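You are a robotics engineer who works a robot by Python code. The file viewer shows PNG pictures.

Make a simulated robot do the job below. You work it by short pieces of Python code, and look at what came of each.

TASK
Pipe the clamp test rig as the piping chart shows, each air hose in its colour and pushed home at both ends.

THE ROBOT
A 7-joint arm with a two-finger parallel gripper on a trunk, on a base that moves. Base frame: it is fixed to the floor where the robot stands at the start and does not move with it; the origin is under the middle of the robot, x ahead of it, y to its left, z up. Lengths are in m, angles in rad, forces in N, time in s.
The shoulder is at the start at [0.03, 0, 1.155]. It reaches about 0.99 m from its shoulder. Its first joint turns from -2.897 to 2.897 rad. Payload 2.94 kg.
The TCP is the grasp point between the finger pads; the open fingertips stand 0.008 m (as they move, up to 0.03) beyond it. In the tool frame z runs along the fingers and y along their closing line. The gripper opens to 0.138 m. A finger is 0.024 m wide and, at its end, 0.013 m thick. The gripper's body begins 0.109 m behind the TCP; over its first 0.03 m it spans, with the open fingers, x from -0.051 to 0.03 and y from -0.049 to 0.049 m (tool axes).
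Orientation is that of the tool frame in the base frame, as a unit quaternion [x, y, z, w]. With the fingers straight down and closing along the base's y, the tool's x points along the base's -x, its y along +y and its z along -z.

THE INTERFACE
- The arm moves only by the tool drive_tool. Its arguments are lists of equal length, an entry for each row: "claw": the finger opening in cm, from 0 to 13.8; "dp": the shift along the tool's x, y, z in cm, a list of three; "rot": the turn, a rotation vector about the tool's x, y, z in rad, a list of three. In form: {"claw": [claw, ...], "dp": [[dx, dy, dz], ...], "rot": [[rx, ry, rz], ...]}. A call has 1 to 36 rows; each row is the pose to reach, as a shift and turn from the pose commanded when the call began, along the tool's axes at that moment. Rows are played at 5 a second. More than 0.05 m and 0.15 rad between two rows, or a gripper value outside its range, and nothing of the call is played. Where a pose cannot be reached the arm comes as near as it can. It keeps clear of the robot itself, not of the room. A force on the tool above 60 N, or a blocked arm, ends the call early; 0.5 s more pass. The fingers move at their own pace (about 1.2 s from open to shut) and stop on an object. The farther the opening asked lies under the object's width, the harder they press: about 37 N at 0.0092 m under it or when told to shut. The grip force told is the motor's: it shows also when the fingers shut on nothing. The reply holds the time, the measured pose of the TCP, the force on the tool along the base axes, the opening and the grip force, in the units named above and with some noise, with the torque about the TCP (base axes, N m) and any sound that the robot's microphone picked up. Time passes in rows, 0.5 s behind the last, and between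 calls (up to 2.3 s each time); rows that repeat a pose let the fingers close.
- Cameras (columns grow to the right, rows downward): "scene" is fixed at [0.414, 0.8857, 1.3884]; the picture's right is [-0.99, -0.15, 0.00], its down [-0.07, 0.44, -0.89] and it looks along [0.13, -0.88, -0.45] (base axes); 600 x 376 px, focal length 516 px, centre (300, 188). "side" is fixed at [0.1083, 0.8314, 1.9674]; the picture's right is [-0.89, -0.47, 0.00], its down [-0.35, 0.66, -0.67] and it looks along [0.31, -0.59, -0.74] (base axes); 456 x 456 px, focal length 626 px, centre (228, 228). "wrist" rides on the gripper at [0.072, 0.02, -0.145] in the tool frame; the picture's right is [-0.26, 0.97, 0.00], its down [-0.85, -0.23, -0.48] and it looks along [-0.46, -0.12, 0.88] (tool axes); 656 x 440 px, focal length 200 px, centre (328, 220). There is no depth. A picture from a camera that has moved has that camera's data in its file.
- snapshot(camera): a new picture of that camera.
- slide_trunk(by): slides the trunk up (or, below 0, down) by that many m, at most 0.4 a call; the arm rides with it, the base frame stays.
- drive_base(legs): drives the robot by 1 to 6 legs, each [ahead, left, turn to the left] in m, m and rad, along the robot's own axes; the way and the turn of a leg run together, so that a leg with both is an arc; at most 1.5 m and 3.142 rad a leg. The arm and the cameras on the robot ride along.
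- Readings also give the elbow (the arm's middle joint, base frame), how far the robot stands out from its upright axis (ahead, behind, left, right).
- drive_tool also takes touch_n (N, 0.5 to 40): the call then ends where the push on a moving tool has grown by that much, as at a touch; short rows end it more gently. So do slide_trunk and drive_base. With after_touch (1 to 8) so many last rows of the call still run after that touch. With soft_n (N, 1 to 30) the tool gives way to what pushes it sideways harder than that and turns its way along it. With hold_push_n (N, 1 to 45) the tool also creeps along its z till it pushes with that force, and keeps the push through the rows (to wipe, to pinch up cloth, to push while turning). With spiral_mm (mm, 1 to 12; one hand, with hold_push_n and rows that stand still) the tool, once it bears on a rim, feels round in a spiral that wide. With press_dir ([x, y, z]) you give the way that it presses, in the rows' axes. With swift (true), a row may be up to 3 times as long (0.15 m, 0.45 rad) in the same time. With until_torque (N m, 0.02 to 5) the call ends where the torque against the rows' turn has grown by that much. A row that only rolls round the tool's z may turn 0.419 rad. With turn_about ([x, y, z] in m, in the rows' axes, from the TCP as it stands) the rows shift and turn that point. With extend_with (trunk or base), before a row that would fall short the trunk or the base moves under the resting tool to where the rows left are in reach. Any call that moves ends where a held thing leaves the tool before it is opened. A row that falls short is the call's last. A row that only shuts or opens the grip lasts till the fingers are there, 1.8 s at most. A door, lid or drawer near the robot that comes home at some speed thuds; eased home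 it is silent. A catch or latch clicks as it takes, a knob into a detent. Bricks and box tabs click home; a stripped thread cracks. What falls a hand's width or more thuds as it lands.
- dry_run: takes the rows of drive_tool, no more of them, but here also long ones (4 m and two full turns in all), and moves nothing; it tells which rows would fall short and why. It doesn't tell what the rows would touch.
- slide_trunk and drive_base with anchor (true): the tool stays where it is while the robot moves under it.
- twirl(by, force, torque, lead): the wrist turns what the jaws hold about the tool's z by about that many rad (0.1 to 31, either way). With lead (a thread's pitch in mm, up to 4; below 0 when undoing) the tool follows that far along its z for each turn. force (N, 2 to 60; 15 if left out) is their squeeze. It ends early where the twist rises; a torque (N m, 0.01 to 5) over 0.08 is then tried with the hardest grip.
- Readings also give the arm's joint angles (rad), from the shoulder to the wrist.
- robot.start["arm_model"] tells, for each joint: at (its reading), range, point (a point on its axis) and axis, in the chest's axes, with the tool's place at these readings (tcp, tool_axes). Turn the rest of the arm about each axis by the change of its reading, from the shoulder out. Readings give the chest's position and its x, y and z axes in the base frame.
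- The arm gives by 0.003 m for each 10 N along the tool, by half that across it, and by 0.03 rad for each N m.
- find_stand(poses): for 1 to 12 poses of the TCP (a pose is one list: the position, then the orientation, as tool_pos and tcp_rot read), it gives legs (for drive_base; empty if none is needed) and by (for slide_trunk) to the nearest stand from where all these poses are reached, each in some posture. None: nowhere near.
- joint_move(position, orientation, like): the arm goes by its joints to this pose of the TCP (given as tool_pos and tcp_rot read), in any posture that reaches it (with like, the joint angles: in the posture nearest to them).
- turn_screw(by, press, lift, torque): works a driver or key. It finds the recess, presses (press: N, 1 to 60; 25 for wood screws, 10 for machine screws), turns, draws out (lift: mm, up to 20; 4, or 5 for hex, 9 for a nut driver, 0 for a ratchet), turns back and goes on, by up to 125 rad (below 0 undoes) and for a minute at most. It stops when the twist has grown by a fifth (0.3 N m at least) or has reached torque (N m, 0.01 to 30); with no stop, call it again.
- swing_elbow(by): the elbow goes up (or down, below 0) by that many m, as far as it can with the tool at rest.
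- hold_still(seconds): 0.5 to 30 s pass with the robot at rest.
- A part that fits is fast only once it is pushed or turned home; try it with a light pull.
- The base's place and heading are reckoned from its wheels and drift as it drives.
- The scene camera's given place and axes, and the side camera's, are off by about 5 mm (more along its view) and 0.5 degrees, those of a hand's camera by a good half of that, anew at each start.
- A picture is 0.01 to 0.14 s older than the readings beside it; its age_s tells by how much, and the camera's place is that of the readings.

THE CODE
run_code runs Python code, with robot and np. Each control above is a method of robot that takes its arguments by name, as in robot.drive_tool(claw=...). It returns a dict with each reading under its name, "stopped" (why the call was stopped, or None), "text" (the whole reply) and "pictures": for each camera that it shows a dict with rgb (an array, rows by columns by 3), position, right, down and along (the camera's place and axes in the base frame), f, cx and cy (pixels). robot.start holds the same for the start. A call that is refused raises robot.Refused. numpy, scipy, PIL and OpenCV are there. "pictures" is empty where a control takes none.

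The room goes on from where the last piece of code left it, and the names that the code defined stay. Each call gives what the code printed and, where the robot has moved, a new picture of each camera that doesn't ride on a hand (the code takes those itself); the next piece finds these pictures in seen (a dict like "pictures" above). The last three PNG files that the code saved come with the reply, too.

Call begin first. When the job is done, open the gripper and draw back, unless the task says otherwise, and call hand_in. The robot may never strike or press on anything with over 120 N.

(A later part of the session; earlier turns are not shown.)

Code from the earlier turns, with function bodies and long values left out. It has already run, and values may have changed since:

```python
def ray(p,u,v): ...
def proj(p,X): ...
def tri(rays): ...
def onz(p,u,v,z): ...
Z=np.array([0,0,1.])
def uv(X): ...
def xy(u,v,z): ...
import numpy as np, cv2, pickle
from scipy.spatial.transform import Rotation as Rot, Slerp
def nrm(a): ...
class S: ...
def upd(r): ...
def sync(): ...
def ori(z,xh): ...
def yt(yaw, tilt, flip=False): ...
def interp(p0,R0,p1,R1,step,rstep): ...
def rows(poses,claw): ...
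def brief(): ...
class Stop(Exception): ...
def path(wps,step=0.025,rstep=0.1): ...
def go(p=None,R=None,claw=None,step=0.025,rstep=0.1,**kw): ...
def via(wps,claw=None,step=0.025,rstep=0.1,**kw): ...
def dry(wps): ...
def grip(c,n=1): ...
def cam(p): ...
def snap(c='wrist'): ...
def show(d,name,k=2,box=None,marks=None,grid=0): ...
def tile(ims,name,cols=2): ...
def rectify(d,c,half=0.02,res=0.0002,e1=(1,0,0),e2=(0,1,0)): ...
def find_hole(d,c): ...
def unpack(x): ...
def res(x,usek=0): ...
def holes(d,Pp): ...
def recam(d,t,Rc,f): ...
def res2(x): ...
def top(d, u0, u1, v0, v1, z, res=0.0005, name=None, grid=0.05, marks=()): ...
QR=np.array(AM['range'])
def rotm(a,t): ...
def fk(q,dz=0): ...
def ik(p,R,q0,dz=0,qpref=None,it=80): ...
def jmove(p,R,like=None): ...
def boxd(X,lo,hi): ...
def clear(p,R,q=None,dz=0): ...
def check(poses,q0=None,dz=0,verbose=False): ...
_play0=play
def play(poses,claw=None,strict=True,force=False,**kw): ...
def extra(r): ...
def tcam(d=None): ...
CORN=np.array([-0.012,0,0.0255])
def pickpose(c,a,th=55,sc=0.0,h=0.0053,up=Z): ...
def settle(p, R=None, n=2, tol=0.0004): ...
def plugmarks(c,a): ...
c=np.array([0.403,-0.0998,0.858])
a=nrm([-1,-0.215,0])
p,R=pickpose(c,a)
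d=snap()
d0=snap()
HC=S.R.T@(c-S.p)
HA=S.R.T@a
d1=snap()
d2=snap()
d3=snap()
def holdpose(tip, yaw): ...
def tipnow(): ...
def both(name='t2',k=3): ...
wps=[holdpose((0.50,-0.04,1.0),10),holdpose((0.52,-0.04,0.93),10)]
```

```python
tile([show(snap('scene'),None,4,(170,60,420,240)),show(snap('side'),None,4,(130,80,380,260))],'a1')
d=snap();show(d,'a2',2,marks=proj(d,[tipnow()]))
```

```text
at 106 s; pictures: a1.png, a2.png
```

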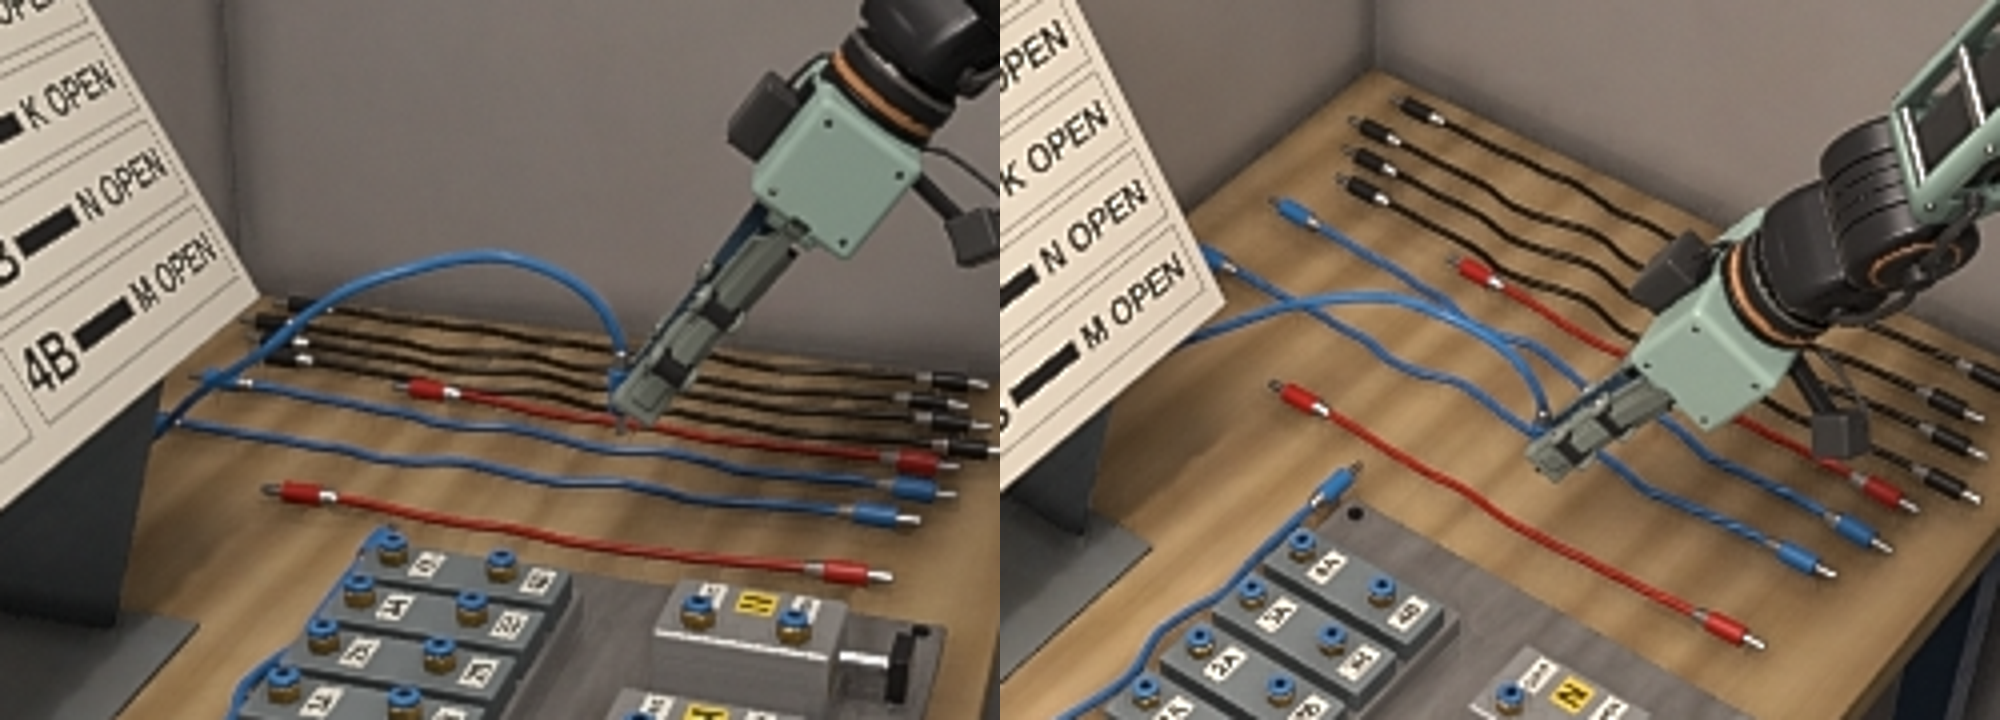

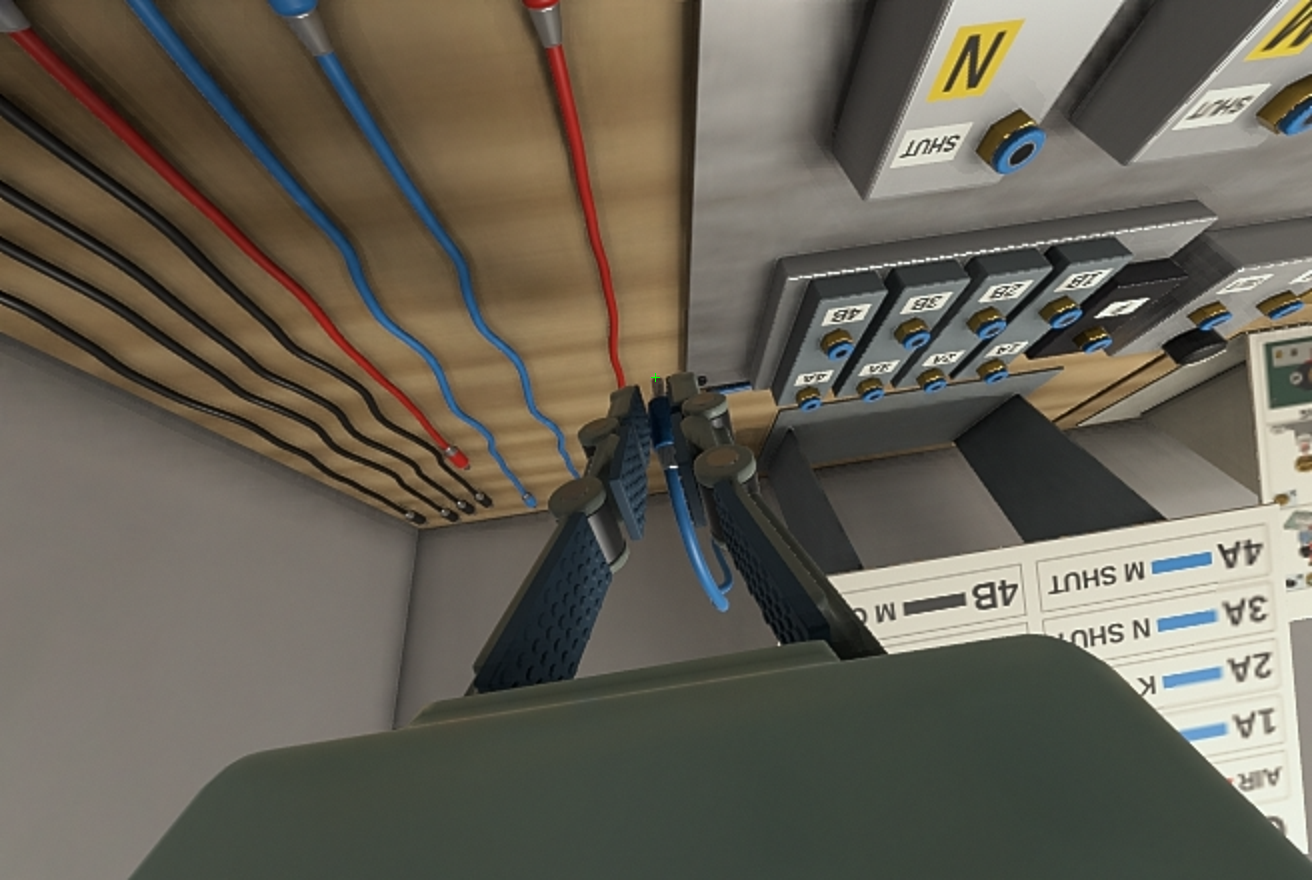

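```python
p,R=pickpose((0.40,-0.097,0.858),nrm([-1,-0.05,0]))
wps=[holdpose((0.48,-0.06,0.98),10),(p+[0,0,0.10],R),(p+[0,0,0.01],R)]
check(path(wps),verbose=True);via(wps);print(brief())
go(p+[0,0,0.001],step=0.002,touch_n=3,strict=False);print(brief())
grip(2.4,2);go(S.cp+[0,0,0.06],step=0.015)
d=snap();show(d,'a2',2)
```

```text
{'chart': 0.071, 'table': 0.041} err 0.0 minJ6 0.22 lim 0.11 elbow v -0.04 q [ 0.24  1.16 -0.12  1.2  -0.08  1.72 -0.2 ]
p=[ 0.4152 -0.0959  0.888 ] w=0.0126 g=36.8 F=[-0.3 -0.1 -0.2] q=[ 0.24  1.17 -0.13  1.2  -0.08  1.72 -0.2 ]
p=[ 0.4143 -0.0946  0.8789] w=0.0126 g=36.7 F=[0.8 0.1 0.3] q=[ 0.24  1.18 -0.12  1.19 -0.07  1.71 -0.2 ]
at 115 s; pictures: scene, side, a2.png
```

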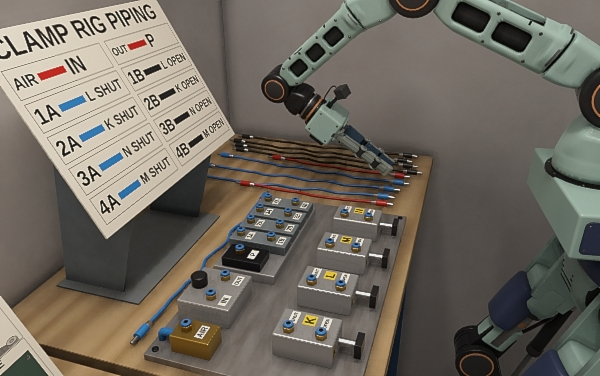

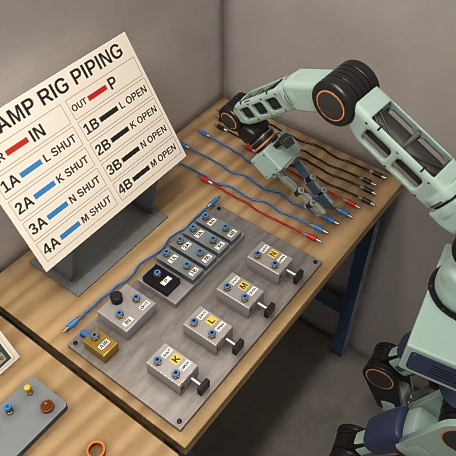

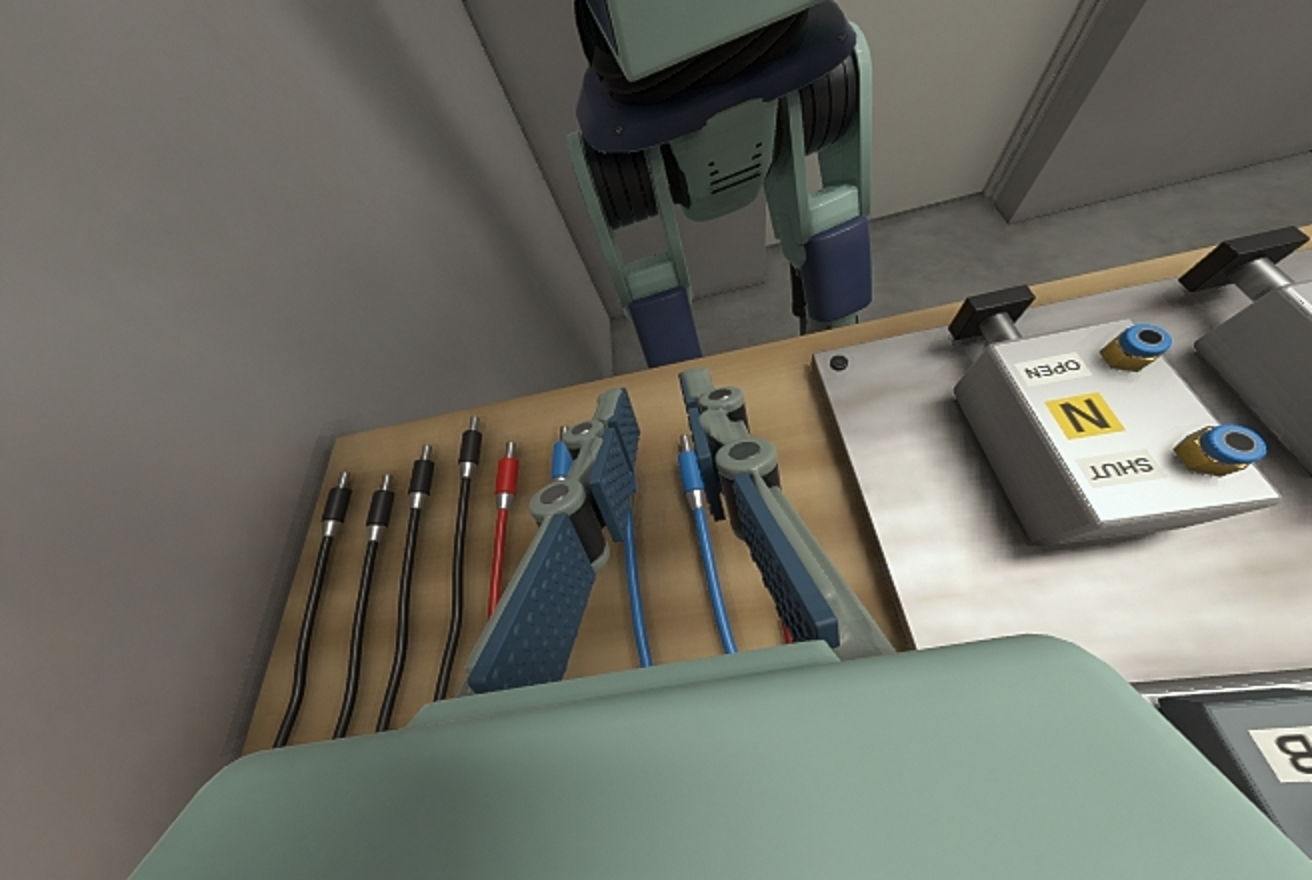

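```python
def prepick(c,a,th=55,claw=2.4,hov=0.035,**kw):
    global PK
    p,R=pickpose(c,a,th,**kw);PK=(np.array(c,float),nrm(a),p,R)
    go(p+[0,0,hov],R,claw=claw);print(brief())
    d=snap();m=plugmarks(c,a)
    tile([show(d,None,4,(230,130,430,300),proj(d,m),grid=10),top(d,c[0]-0.05,c[0]+0.05,c[1]-0.06,c[1]+0.06,c[2],0.00015,grid=0.01,marks=m)],'pre')
    return d
def dopick():
    global HC,HA
    c,a,p,R=PK
    go(p+[0,0,0.008],R,force=True);settle(p+[0,0,0.008],R)
    r=go(p-[0,0,0.0005],step=0.002,touch_n=3,strict=False);print('down',S.p-p)
    grip0=_play0([(S.cp,S.cR)]*3,0.0);print(brief())
    HC=S.R.T@(c-S.p);HA=S.R.T@a;print('in hand',HC,HA);HC[1]=0.0003;HA[1]=0
def inhand(name='ih'):
    d=snap();return show(tcam(d),name,8,(290,165,370,250),proj(tcam(),plugmarks(HC,HA)),grid=10)
d=prepick((0.3985,-0.058,0.858),(-1,-0.04,0))
```

```text
p=[ 0.4136 -0.0549  0.9123] w=0.0234 g=0.0 F=[ 0.6  0.2 -0.2] q=[ 0.18  1.1  -0.1   1.25 -0.04  1.74 -0.14]
at 115 s; pictures: scene, side, pre.png
```

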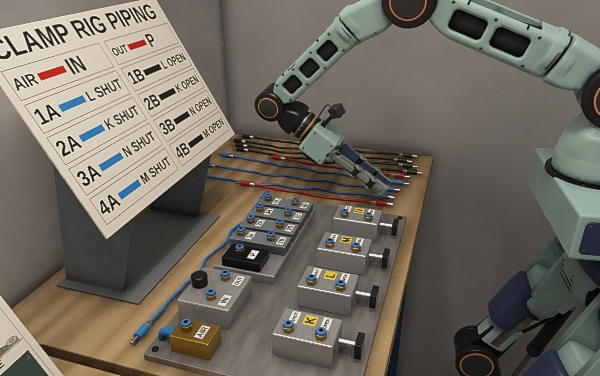

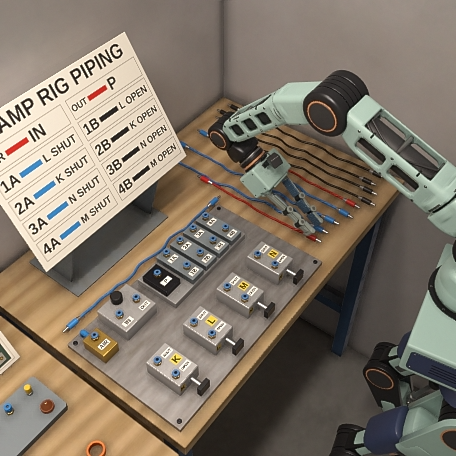

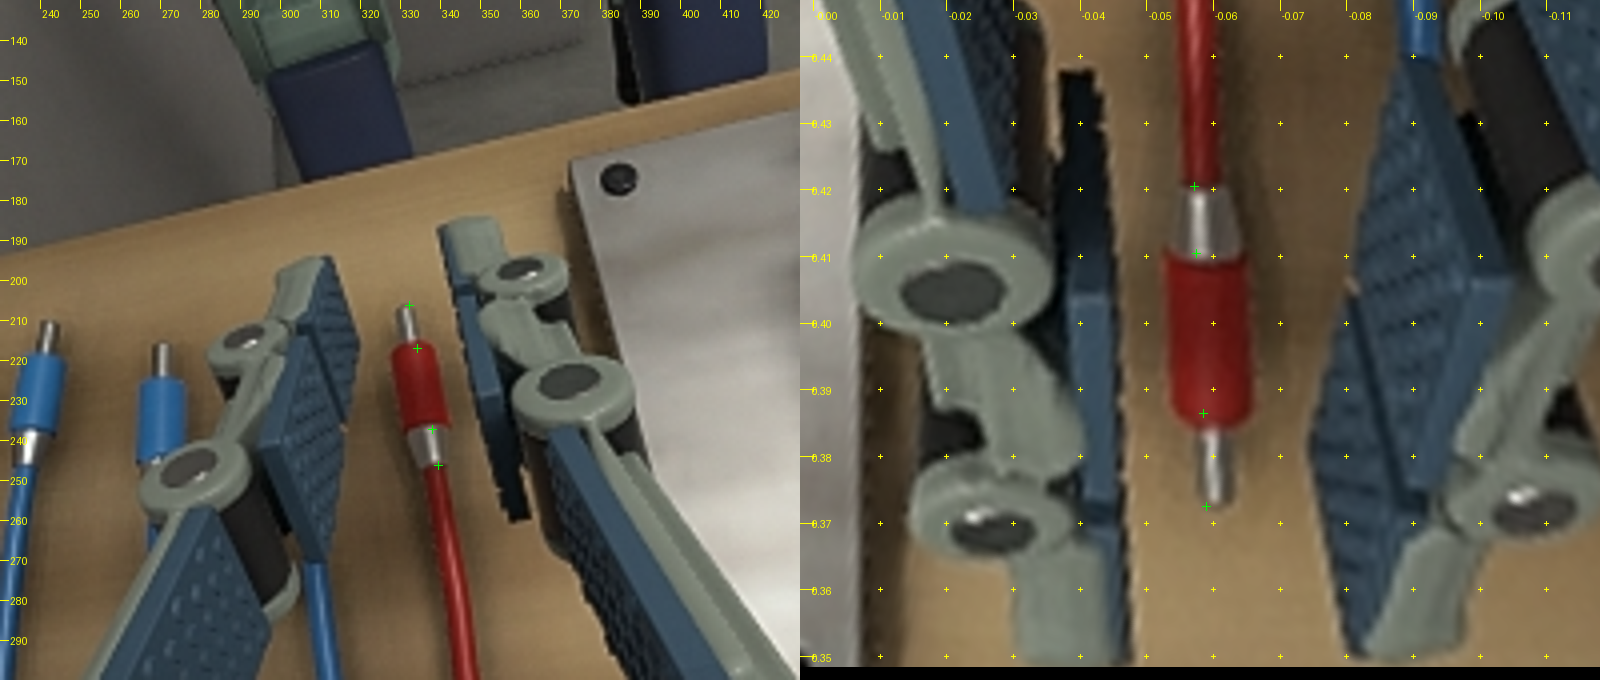

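```python
dopick()
go(S.cp+[0,0,0.03],step=0.01)
im1=inhand(None)
wps=[((0.36,-0.055,0.96),yt(180,35,True)),((0.38,-0.02,1.08),yt(180,0,True)),holdpose((0.48,0.10,1.14),0)]
check(path(wps),verbose=True);via(wps,step=0.015,rstep=0.07);print(brief())
robot.hold_still(seconds=2)
tile([im1,inhand(None)],'ih');both()
```

```text
down [-0.0007  0.0011 -0.0002]
p=[ 0.4118 -0.0564  0.8769] w=0.0134 g=36.9 F=[-0.1  1.3 -0.1] q=[ 0.18  1.16 -0.1   1.24 -0.04  1.69 -0.15]
in hand [-0.0077 -0.001   0.0218] [0.5767 0.0051 0.8169]
{'chart': 0.075, 'table': 0.077, 'rig': 0.062} err 0.0 minJ6 0.57 lim 0.35 elbow v -0.01 q [ 0.05 -0.22  0.19  2.21 -0.26  0.57  0.49]
p=[0.46   0.104  1.1807] w=0.0134 g=37.1 F=[ 0.7 -0.9  0.1] q=[-0.49 -0.22 -0.26  2.2  -0.47  0.62  0.69]
at 130 s; pictures: scene, side, ih.png
```

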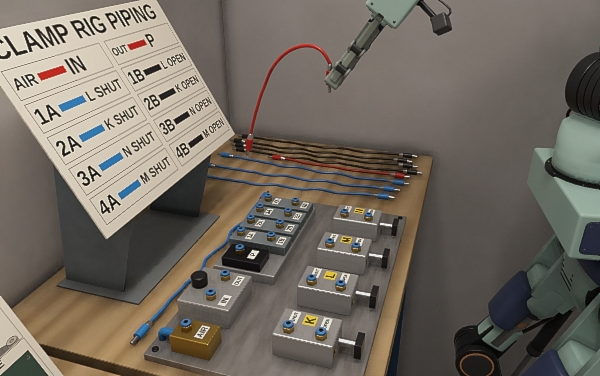

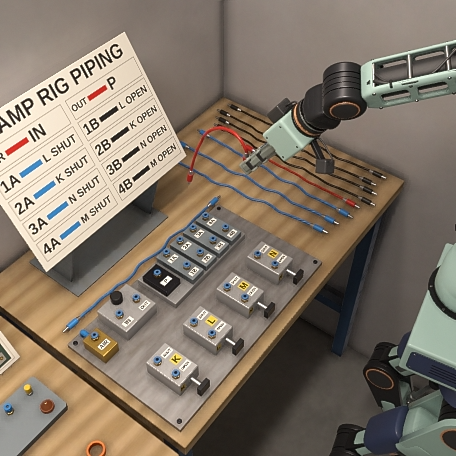

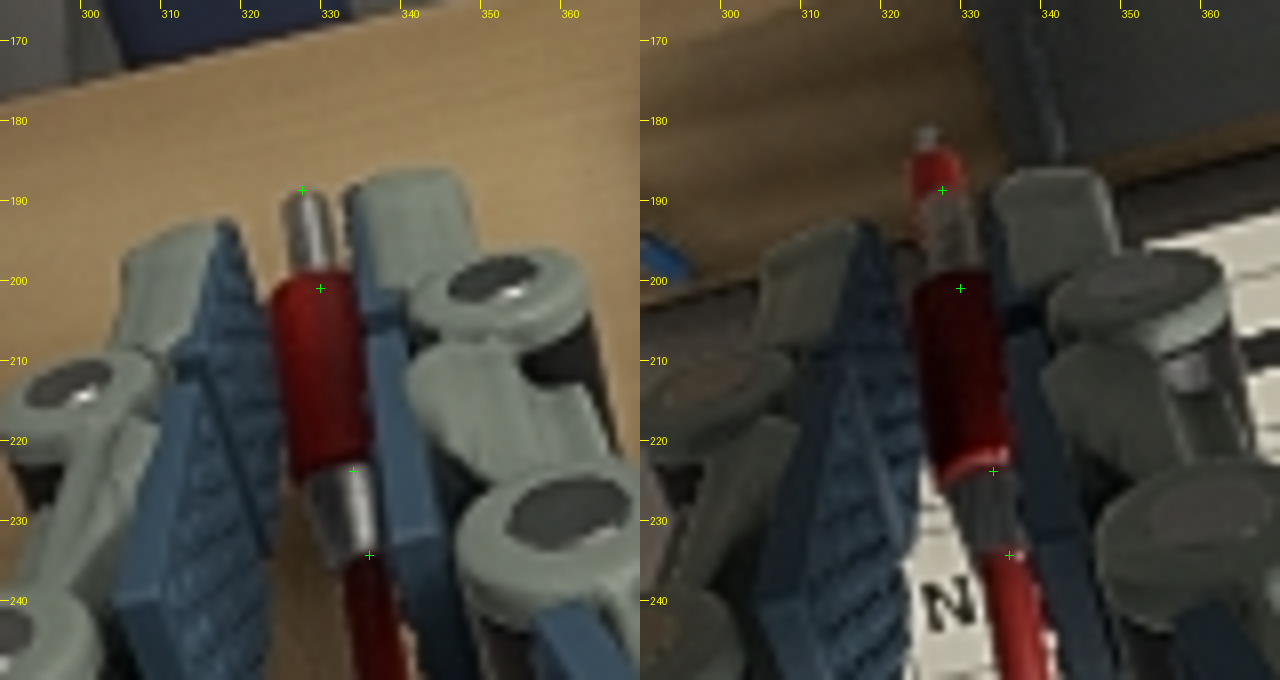

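```python
def leanpose(tip,yaw,psi,lean):
    p,R=holdpose(tip,yaw);h=np.array([np.cos(np.deg2rad(psi)),np.sin(np.deg2rad(psi)),0])
    Q=Rot.from_rotvec(np.cross(Z,h)*np.deg2rad(lean)).as_matrix()
    return np.asarray(tip)+Q@(p-np.asarray(tip)),Q@R
def both(name='both',k=3):
    tile([show(snap('scene'),None,k,(100,0,430,376)),show(snap('side'),None,k,(30,50,360,426))],name)
T=(0.50,0.28,1.17)
wps=[holdpose(T,-15),leanpose(T,-15,-60,35),leanpose(T,-15,-120,35)]
check(path(wps),verbose=True);via(wps,step=0.015,rstep=0.07);print(brief())
upd(robot.hold_still(seconds=2));both('b1',2)
wps=[leanpose(T,-15,-120,0)]
check(path(wps),verbose=True);via(wps,step=0.015,rstep=0.07);print(brief())
upd(robot.hold_still(seconds=2));both('b2',2)
```

```text
{} err 0.0 minJ6 0.3 lim 0.3 elbow v -0.02 q [-0.11 -0.13  0.41  2.26 -1.22  0.3   2.23]
  >> stopped in row 3: the arm was blocked (arm near the robot's body); the commanded pose is now the measured one
Traceback (most recent call last):
  File "code26", line 10, in <module>
    check(path(wps),verbose=True);via(wps,step=0.015,rstep=0.07);print(brief())
                                  ~~~^^^^^^^^^^^^^^^^^^^^^^^^^^^
  File "code17", line 35, in play
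    r=_play0(poses[i:i+15],None,strict)
Stop: stopped in row 3: the arm was blocked (arm near the robot's body); the commanded pose is now the measured one p=[0.4626 0.1133 1.1796] w=0.0134 g=36.8 F=[ 0.2 -0.1 -0.6] q=[-0.48 -0.2  -0.22  2.18 -0.49  0.64  0.75]
at 131 s; pictures: scene, side
```

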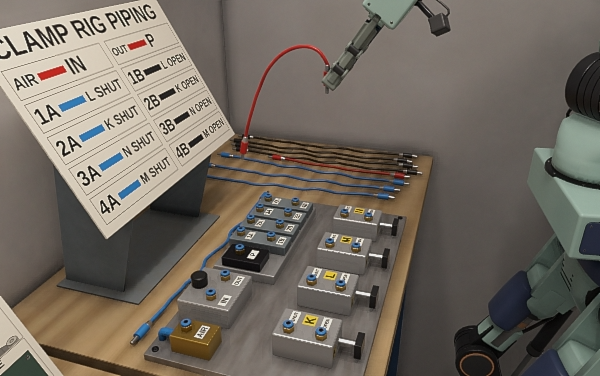

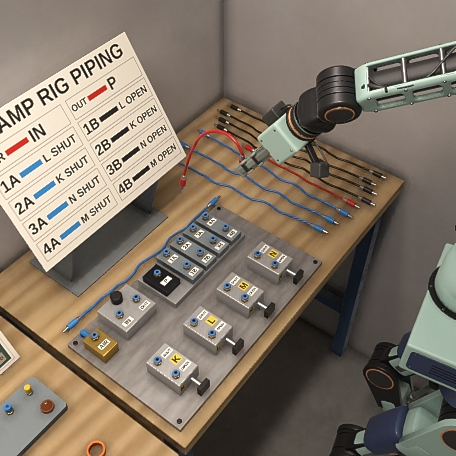

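```python
print(uv(S.r['elbow']))
for T in [(0.50,0.28,1.17),(0.56,0.14,1.12),(0.56,0.28,1.12)]:
    wps=[holdpose(T,0)];check(path(wps),verbose=True);print(T,dry(wps))
wps=[holdpose((0.52,0.11,1.11),0)];via(wps,step=0.012);print(brief())
```

```text
[ 0.0027 -0.0221  1.515 ]
{} err 0.0 minJ6 0.66 lim 0.42 elbow v -0.01 q [-0.61  0.07 -0.02  1.83 -0.55  0.84  1.04]
(0.5, 0.28, 1.17) every row is in reach
{} err 0.0 minJ6 0.53 lim 0.42 elbow v -0.01 q [-0.47  0.06 -0.28  2.   -0.37  0.53  0.63]
(0.56, 0.14, 1.12) every row is in reach
{} err 0.0 minJ6 0.63 lim 0.42 elbow v -0.01 q [-0.58  0.24 -0.1   1.77 -0.54  0.7   0.99]
(0.56, 0.28, 1.12) every row is in reach
  >> stopped in row 2: the arm was blocked (arm near the robot's body); the commanded pose is now the measured one
Traceback (most recent call last):
  File "code27", line 5, in <module>
    wps=[holdpose((0.52,0.11,1.11),0)];via(wps,step=0.012);print(brief())
                                       ~~~^^^^^^^^^^^^^^^^
  File "code17", line 35, in play
    r=_play0(poses[i:i+15],None,strict)
Stop: stopped in row 2: the arm was blocked (arm near the robot's body); the commanded pose is now the measured one p=[0.4652 0.1138 1.1806] w=0.0134 g=36.7 F=[ 0.3  1.5 -0.2] q=[-0.48 -0.19 -0.22  2.18 -0.49  0.63  0.74]
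at 134 s; pictures: scene, side
```

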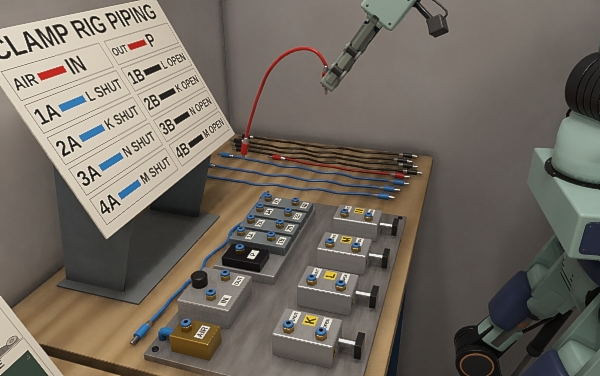

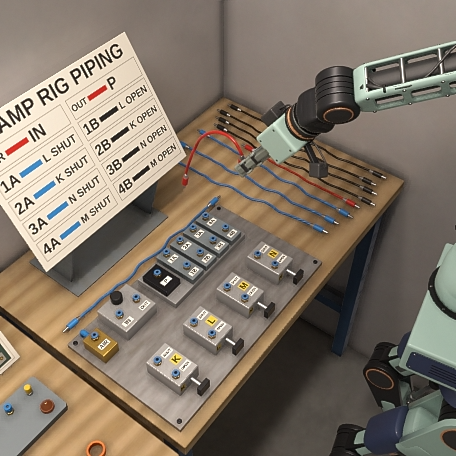

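```python
print(S.r['text'])
p,R=holdpose((0.54,0.11,1.12),0)
q,e=ik(p,R,S.q);print(q,e)
jmove(p,R,q);print(brief());print(S.r['text'])
```

```text
t: 133.7
tool_pos: [0.4774, 0.038, 1.1806]
tcp_rot: [0.083, 0.95, -0.029, 0.299]
contact_force: [0.5, 1.4, -0.2]
torque: [0.01, 0.04, -0.01]
width: 0.0134
grasp_force: 36.7
joint angles: [-0.478, -0.188, -0.223, 2.182, -0.492, 0.634, 0.745]
elbow: [0.0032, -0.025, 1.5137]
joints allow a turn about the tool's z of: [0.0, -4.363]
trunk travel left (down, up): [-0.377, 0.077]
robot x, y, heading: [0.0029, -0.0015, 0.002]
stands out: [0.506, 0.283, 0.283, 0.283]
chest position: [-0.0001, 0.0, 1.1565]
chest axes: [[1.0, 0.0, -0.0005], [0.0, 1.0, -0.0001], [0.0005, 0.0001, 1.0]]
stops so far: 3
stopped in row 2: the arm was blocked (arm near the robot's body); the commanded pose is now the measured one
[-0.472  -0.0238 -0.3238  2.0859 -0.3767  0.5154  0.5822] 4.7644370046597027e-07
Traceback (most recent call last):
  File "code28", line 5, in <module>
    jmove(p,R,q);print(brief());print(S.r['text'])
    ~~~~~^^^^^^^
  File "code11", line 4, in jmove
    r=upd(robot.joint_move(position=(RW@np.asarray(p,float)).tolist(),orientation=Rot.from_matrix(RW@R).as_quat().tolist(),**kw))
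          ~~~~~~~~~~~~~~~~^^^^^^^^^^^^^^^^^^^^^^^^^^^^^^^^^^^^^^^^^^^^^^^^^^^^^^^^^^^^^^^^^^^^^^^^^^^^^^^^^^^^^^^^^^^^^^^^^^^^^^
Refused: it found no way there; nothing moved
at 135 s; pictures: scene, side
```

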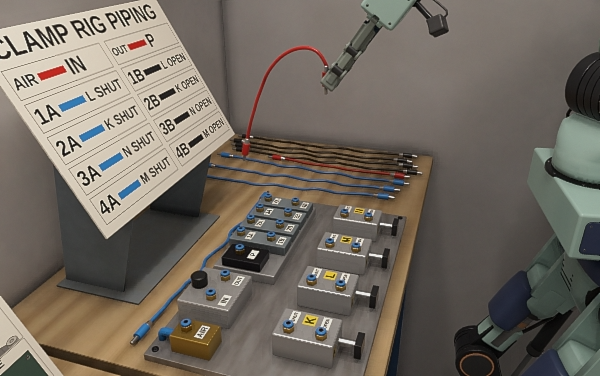

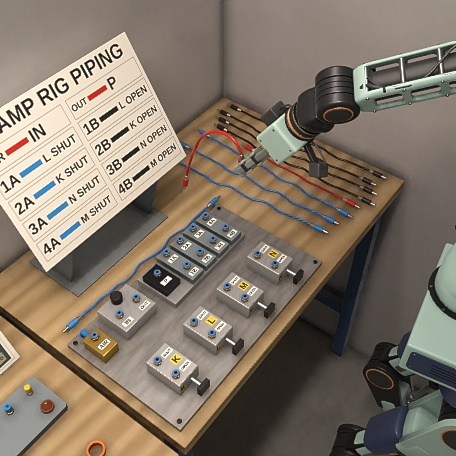

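```python
sync()
tgt=(np.array((0.44,0.07,1.15)),yt(0,25))
r=via([tgt],step=0.01,rstep=0.05,strict=False);print(brief(),uv(S.r['elbow']));print(r['text'])
```

```text
p=[0.44   0.0706 1.1494] w=0.0134 g=37.2 F=[ 0.2  0.1 -1.1] q=[-0.49 -0.18 -0.38  2.19 -0.27  0.72  0.42] [ 0.0112 -0.0251  1.5153]
t: 136.4
tool_pos: [0.4456, -0.0007, 1.1494]
tcp_rot: [0.076, 0.974, -0.016, 0.214]
contact_force: [0.2, 0.1, -1.1]
torque: [0.02, 0.08, -0.03]
width: 0.0134
grasp_force: 37.2
joint angles: [-0.49, -0.185, -0.384, 2.187, -0.267, 0.723, 0.421]
elbow: [0.007, -0.0266, 1.5153]
joints allow a turn about the tool's z of: [0.524, -4.189]
trunk travel left (down, up): [-0.377, 0.077]
robot x, y, heading: [0.0029, -0.0015, 0.002]
stands out: [0.471, 0.283, 0.283, 0.283]
chest position: [-0.0005, -0.0003, 1.1565]
chest axes: [[1.0, 0.0, 0.0], [0.0, 1.0, 0.0002], [0.0, -0.0002, 1.0]]
stops so far: 3
at 136 s; pictures: scene, side
```

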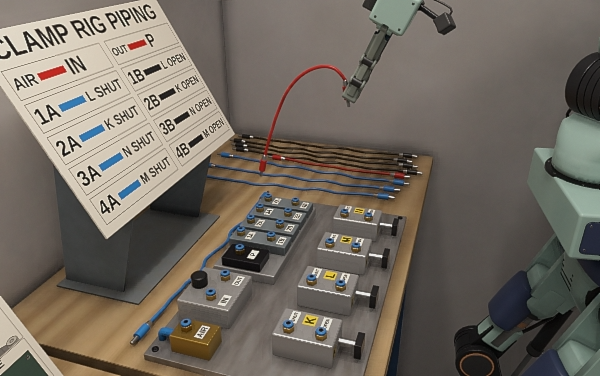

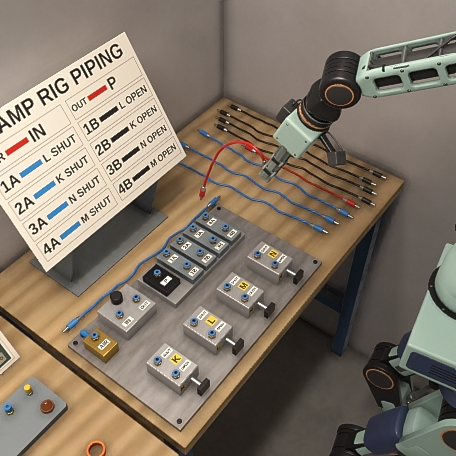

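```python
def check(poses,q0=None,dz=0,verbose=False):
    q=S.q.copy() if q0 is None else np.array(q0);worst={};emax=0;j6=9;lim=9;ev=9;j2=9
    for p,R in poses:
        q,e=ik(p,R,q,dz,it=20);emax=max(emax,e);j6=min(j6,q[5]);j2=min(j2,q[1]);lim=min(lim,np.minimum(q-QR[:,0],QR[:,1]-q).min());ev=min(ev,fk(q,dz)[2][3][1])
        for k,v in clear(p,R,q,dz).items(): worst[k]=min(worst.get(k,9),v)
    if verbose: print('chk',{k:round(float(v),3) for k,v in worst.items() if v<0.06},'err',round(emax,4),'minJ6',round(j6,2),'minJ2',round(j2,2),'lim',round(lim,2),'elbow v',round(ev,2),'q',np.round(q,2))
    return worst,emax,q,ev
def run(wps,**kw):
    check(path(wps),verbose=True);r=via(wps,**kw);print(brief(),'elbow',np.round(uv(S.r['elbow']),2));return r
run([((0.52,0.12,1.13),yt(0,10)),((0.53,0.28,1.15),yt(0,15))],step=0.015,rstep=0.07)
T=(0.55,0.32,1.12)
run([holdpose(T,-15)],step=0.015,rstep=0.07)
check(path([leanpose(T,-15,-60,35),leanpose(T,-15,-120,35)]),verbose=True)
check(path([leanpose(T,-15,-100,35)]),verbose=True)
print(S.r['text'])
```

```text
chk {} err 0.0 minJ6 0.77 minJ2 -0.07 lim 0.49 elbow v -0.0 q [-0.69  0.4  -0.39  1.47  0.03  1.06  0.5 ]
  >> stopped in row 2: the arm was blocked (arm near the robot's body); the commanded pose is now the measured one
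Traceback (most recent call last):
  File "code30", line 11, in <module>
    run([((0.52,0.12,1.13),yt(0,10)),((0.53,0.28,1.15),yt(0,15))],step=0.015,rstep=0.07)
    ~~~^^^^^^^^^^^^^^^^^^^^^^^^^^^^^^^^^^^^^^^^^^^^^^^^^^^^^^^^^^^^^^^^^^^^^^^^^^^^^^^^^
  File "code30", line 10, in run
    check(path(wps),verbose=True);r=via(wps,**kw);print(brief(),'elbow',np.round(uv(S.r['elbow']),2));return r
                                    ~~~^^^^^^^^^^
  File "code17", line 35, in play
    r=_play0(poses[i:i+15],None,strict)
Stop: stopped in row 2: the arm was blocked (arm near the robot's body); the commanded pose is now the measured one p=[0.4402 0.071  1.1493] w=0.0134 g=36.7 F=[-0.1 -1.  -0.2] q=[-0.49 -0.18 -0.38  2.19 -0.27  0.72  0.42]
at 139 s; pictures: scene, side
```

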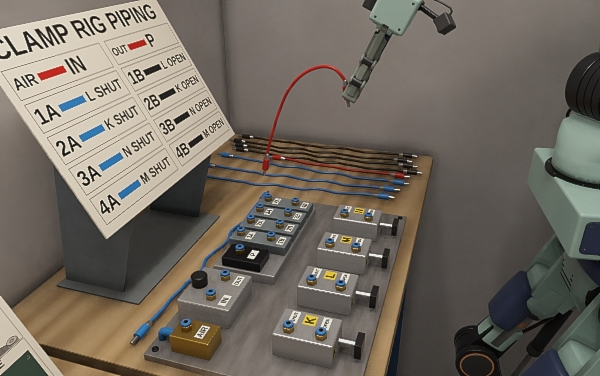

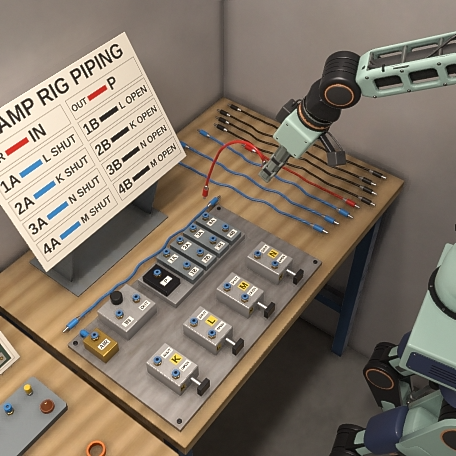

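```python
sync()
for tg in [((0.42,0.03,1.12),yt(0,14)),((0.38,-0.02,1.08),yt(0,0)),((0.40,-0.04,1.02),yt(0,-10))]:
    r=via([tg],step=0.01,rstep=0.05,strict=False);print(brief(),uv(S.r['elbow']))
    if r['stopped']: break
print(r['text'])
```

```text
>> stopped in row 6: the arm was blocked (arm near the robot's body); the commanded pose is now the measured one
p=[0.4259 0.0455 1.1315] w=0.0134 g=36.6 F=[ 0.6 -0.9 -0.7] q=[-0.48 -0.15 -0.47  2.17 -0.16  0.8   0.26] [ 0.0223 -0.0207  1.5165]
t: 141.4
tool_pos: [0.4277, -0.0232, 1.1315]
tcp_rot: [0.08, 0.985, -0.012, 0.156]
contact_force: [0.4, -1.0, -0.7]
torque: [0.02, 0.04, 0.01]
width: 0.0134
grasp_force: 36.6
joint angles: [-0.48, -0.147, -0.466, 2.171, -0.164, 0.796, 0.265]
elbow: [0.0187, -0.024, 1.5165]
joints allow a turn about the tool's z of: [0.0, -4.189]
trunk travel left (down, up): [-0.377, 0.077]
robot x, y, heading: [0.0029, -0.0015, 0.002]
stands out: [0.451, 0.283, 0.283, 0.283]
chest position: [-0.0004, -0.0002, 1.1565]
chest axes: [[1.0, 0.0, -0.0002], [0.0, 1.0, 0.0001], [0.0002, -0.0001, 1.0]]
stops so far: 5
stopped in row 6: the arm was blocked (arm near the robot's body); the commanded pose is now the measured one
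at 141 s; pictures: scene, side
```

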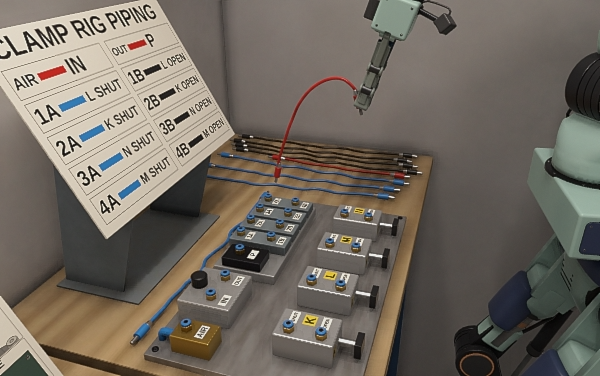

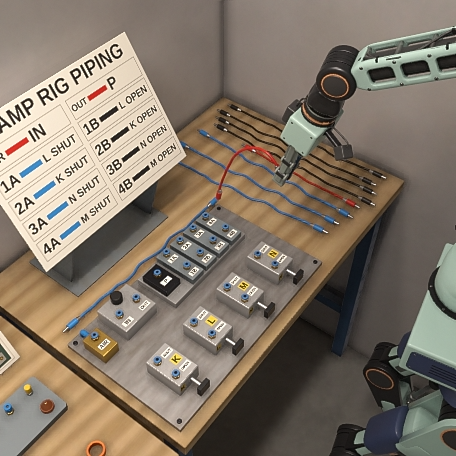

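```python
sync()
def ikfix(p,R,q0,j,val,dz=0):
    q=np.array(q0,float);q[j]=val;idx=[i for i in range(7) if i!=j]
    for n in range(60):
        pp,RR,ps,ax=fk(q,dz);e=np.concatenate([p-pp,0.3*Rot.from_matrix(R@RR.T).as_rotvec()])
        if np.linalg.norm(e)<1e-5: break
        J=np.concatenate([np.cross(ax,pp-ps).T,0.3*ax.T])[:,idx];dq=J.T@np.linalg.solve(J@J.T+1e-5*np.eye(6),e)
        q[idx]+=dq*min(1,0.2/np.abs(dq).max())
    return q,np.linalg.norm(e)
cands={}
for sgn in (1,-1):
    q=S.q.copy()
    for k in range(1,8):
        q,e=ikfix(S.p,S.R,q,0,S.q[0]+sgn*0.2*k);cands[sgn*k]=q.copy();print(sgn*k,np.round(q,2),round(e,4),fk(q)[2][3])
for k in (3,2,1,4,-1,-2):
    try:
        jmove(S.p,S.R,cands[k]);print('ok',k,brief());break
    except robot.Refused as ex: print(k,ex)
print(S.r['text'])
```

```text
1 [-0.28 -0.14 -0.29  2.17 -0.12  0.79  0.22] 0.0 [ 0.0189 -0.011   1.5176]
2 [-0.08 -0.13 -0.1   2.17 -0.08  0.79  0.18] 0.0 [ 0.0176 -0.002   1.5178]
3 [ 0.12 -0.13  0.08  2.17 -0.04  0.79  0.15] 0.0 [0.0164 0.0067 1.5179]
4 [ 0.32 -0.13  0.27  2.17  0.    0.79  0.11] 0.0 [0.0154 0.0158 1.5176]
5 [ 0.52 -0.14  0.45  2.17  0.05  0.79  0.07] 0.0 [0.0145 0.0258 1.5172]
6 [ 0.72 -0.16  0.62  2.17  0.1   0.79  0.02] 0.0 [0.0136 0.0379 1.5162]
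7 [ 0.92 -0.19  0.8   2.17  0.17  0.8  -0.05] 0.0 [0.0129 0.0536 1.5144]
-1 [-0.68 -0.17 -0.64  2.17 -0.22  0.81  0.32] 0.0 [ 0.023  -0.0333  1.516 ]
-2 [-0.88 -0.2  -0.81  2.17 -0.29  0.82  0.38] 0.0 [ 0.0266 -0.0493  1.514 ]
-3 [-1.08 -0.25 -0.97  2.17 -0.39  0.84  0.48] 0.0 [ 0.0327 -0.0724  1.5098]
-4 [-1.28 -0.35 -1.09  2.17 -0.54  0.9   0.62] 0.0 [ 0.0451 -0.1086  1.4996]
-5 [-1.48 -0.54 -1.16  2.17 -0.76  1.02  0.82] 0.0 [ 0.0726 -0.1655  1.4727]
-6 [-1.68 -0.82 -1.14  2.17 -1.01  1.27  1.04] 0.0 [ 0.1271 -0.2325  1.4115]
-7 [-1.88 -1.15 -1.05  2.17 -1.22  1.61  1.2 ] 0.0 [ 0.2014 -0.2691  1.3185]
3 it found no way there; nothing moved
2 it found no way there; nothing moved
1 it found no way there; nothing moved
4 it found no way there; nothing moved
ok -1 p=[0.4264 0.0466 1.1313] w=0.0134 g=37.1 F=[-0.1 -0.5  0. ] q=[-0.63 -0.16 -0.6   2.17 -0.2   0.8   0.3 ]
t: 143.7
tool_pos: [0.4284, -0.0222, 1.1313]
tcp_rot: [0.079, 0.985, -0.012, 0.156]
contact_force: [-0.2, -0.5, 0.0]
torque: [0.03, 0.04, 0.0]
width: 0.0134
grasp_force: 37.1
joint angles: [-0.628, -0.161, -0.599, 2.169, -0.201, 0.805, 0.302]
elbow: [0.0181, -0.0338, 1.5184]
trunk travel left (down, up): [-0.377, 0.077]
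robot x, y, heading: [0.0029, -0.0015, 0.002]
stands out: [0.451, 0.283, 0.283, 0.283]
chest position: [-0.0005, -0.0002, 1.1563]
chest axes: [[1.0, 0.0, -0.0001], [0.0, 1.0, 0.0001], [0.0001, -0.0001, 1.0]]
stops so far: 5
at 144 s; pictures: scene, side
```

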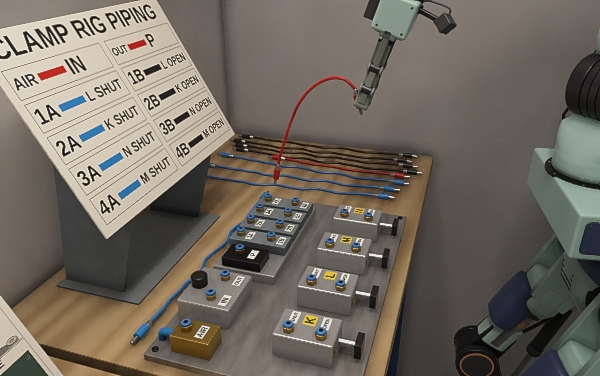

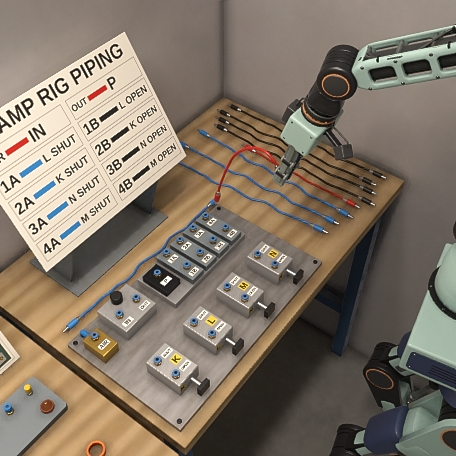

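```python
p,R=np.array((0.53,0.25,1.14)),yt(0,15)
q,e=ikfix(p,R,ik(p,R,S.q)[0],0,-0.72);print(q,e)
jmove(p,R,q);print(brief());print(S.r['text'])
```

```text
[-0.72    0.3742 -0.4751  1.5577  0.064   1.0114  0.4265] 1.1404552640225831e-08
p=[0.5296 0.2505 1.1397] w=0.0134 g=36.9 F=[0.3 0.6 0.1] q=[-0.7   0.36 -0.44  1.56  0.04  1.    0.45]
t: 146.0
tool_pos: [0.5628, 0.1626, 1.1397]
tcp_rot: [0.08, 0.988, -0.011, 0.132]
contact_force: [0.4, 0.5, 0.1]
torque: [0.0, 0.02, -0.02]
width: 0.0134
grasp_force: 36.9
joint angles: [-0.695, 0.365, -0.436, 1.564, 0.042, 1.005, 0.447]
elbow: [0.1618, 0.0887, 1.479]
trunk travel left (down, up): [-0.377, 0.077]
robot x, y, heading: [0.0029, -0.0015, 0.002]
stands out: [0.585, 0.283, 0.283, 0.283]
chest position: [-0.0004, 0.0, 1.1563]
chest axes: [[1.0, 0.0, -0.0001], [0.0, 1.0, -0.0001], [0.0001, 0.0001, 1.0]]
stops so far: 5
at 146 s; pictures: scene, side
```

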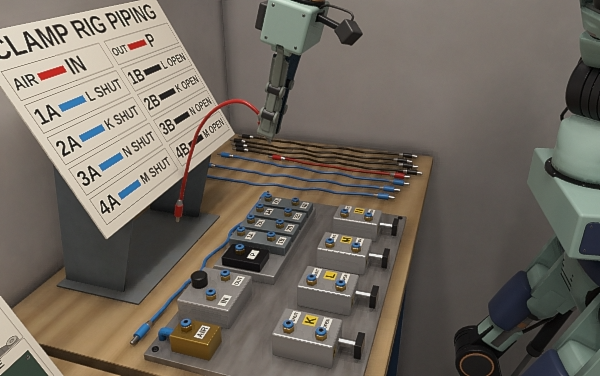

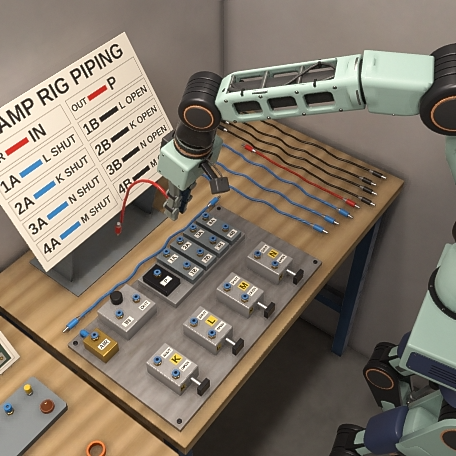

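```python
T=(0.53,0.38,1.09)
run([holdpose(T,-15)],step=0.015,rstep=0.07)
wps=[leanpose(T,-15,-80,25),leanpose(T,-15,-120,25)]
w,e,q,ev=check(path(wps),verbose=True)
if q[1]>0.12:
    run(wps,step=0.015,rstep=0.06)
    upd(robot.hold_still(seconds=2));both('b1',2)
    run([holdpose(T,-15)],step=0.015,rstep=0.06)
upd(robot.hold_still(seconds=2));both('b2',2)
```

```text
chk {} err 0.0 minJ6 0.89 minJ2 0.37 lim 0.99 elbow v 0.12 q [-1.16  0.56 -0.6   1.48 -0.3   0.91  1.25]
p=[0.5126 0.3832 1.129 ] w=0.0134 g=36.9 F=[-0.4 -0.8 -0.6] q=[-1.18  0.56 -0.63  1.5  -0.29  0.89  1.24] elbow [0.1  0.21 1.45]
chk {} err 0.0 minJ6 0.29 minJ2 0.33 lim 0.62 elbow v 0.13 q [-1.5   0.43 -0.97  1.95 -0.48  0.29  1.68]
chk {} err 0.0 minJ6 0.29 minJ2 0.33 lim 0.62 elbow v 0.13 q [-1.5   0.43 -0.97  1.95 -0.48  0.29  1.68]
p=[0.5039 0.3711 1.124 ] w=0.0134 g=37.1 F=[-0.2 -0.2  0. ] q=[-1.51  0.43 -0.98  1.95 -0.44  0.29  1.65] elbow [0.04 0.17 1.47]
chk {} err 0.0 minJ6 0.42 minJ2 0.43 lim 0.7 elbow v 0.17 q [-1.18  0.57 -0.64  1.48 -0.27  0.9   1.23]
p=[0.5123 0.3844 1.1304] w=0.0134 g=37.3 F=[-0.2 -0.7 -0.4] q=[-1.2   0.57 -0.66  1.48 -0.26  0.9   1.23] elbow [0.1  0.21 1.45]
at 160 s; pictures: scene, side, b1.png, b2.png
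```

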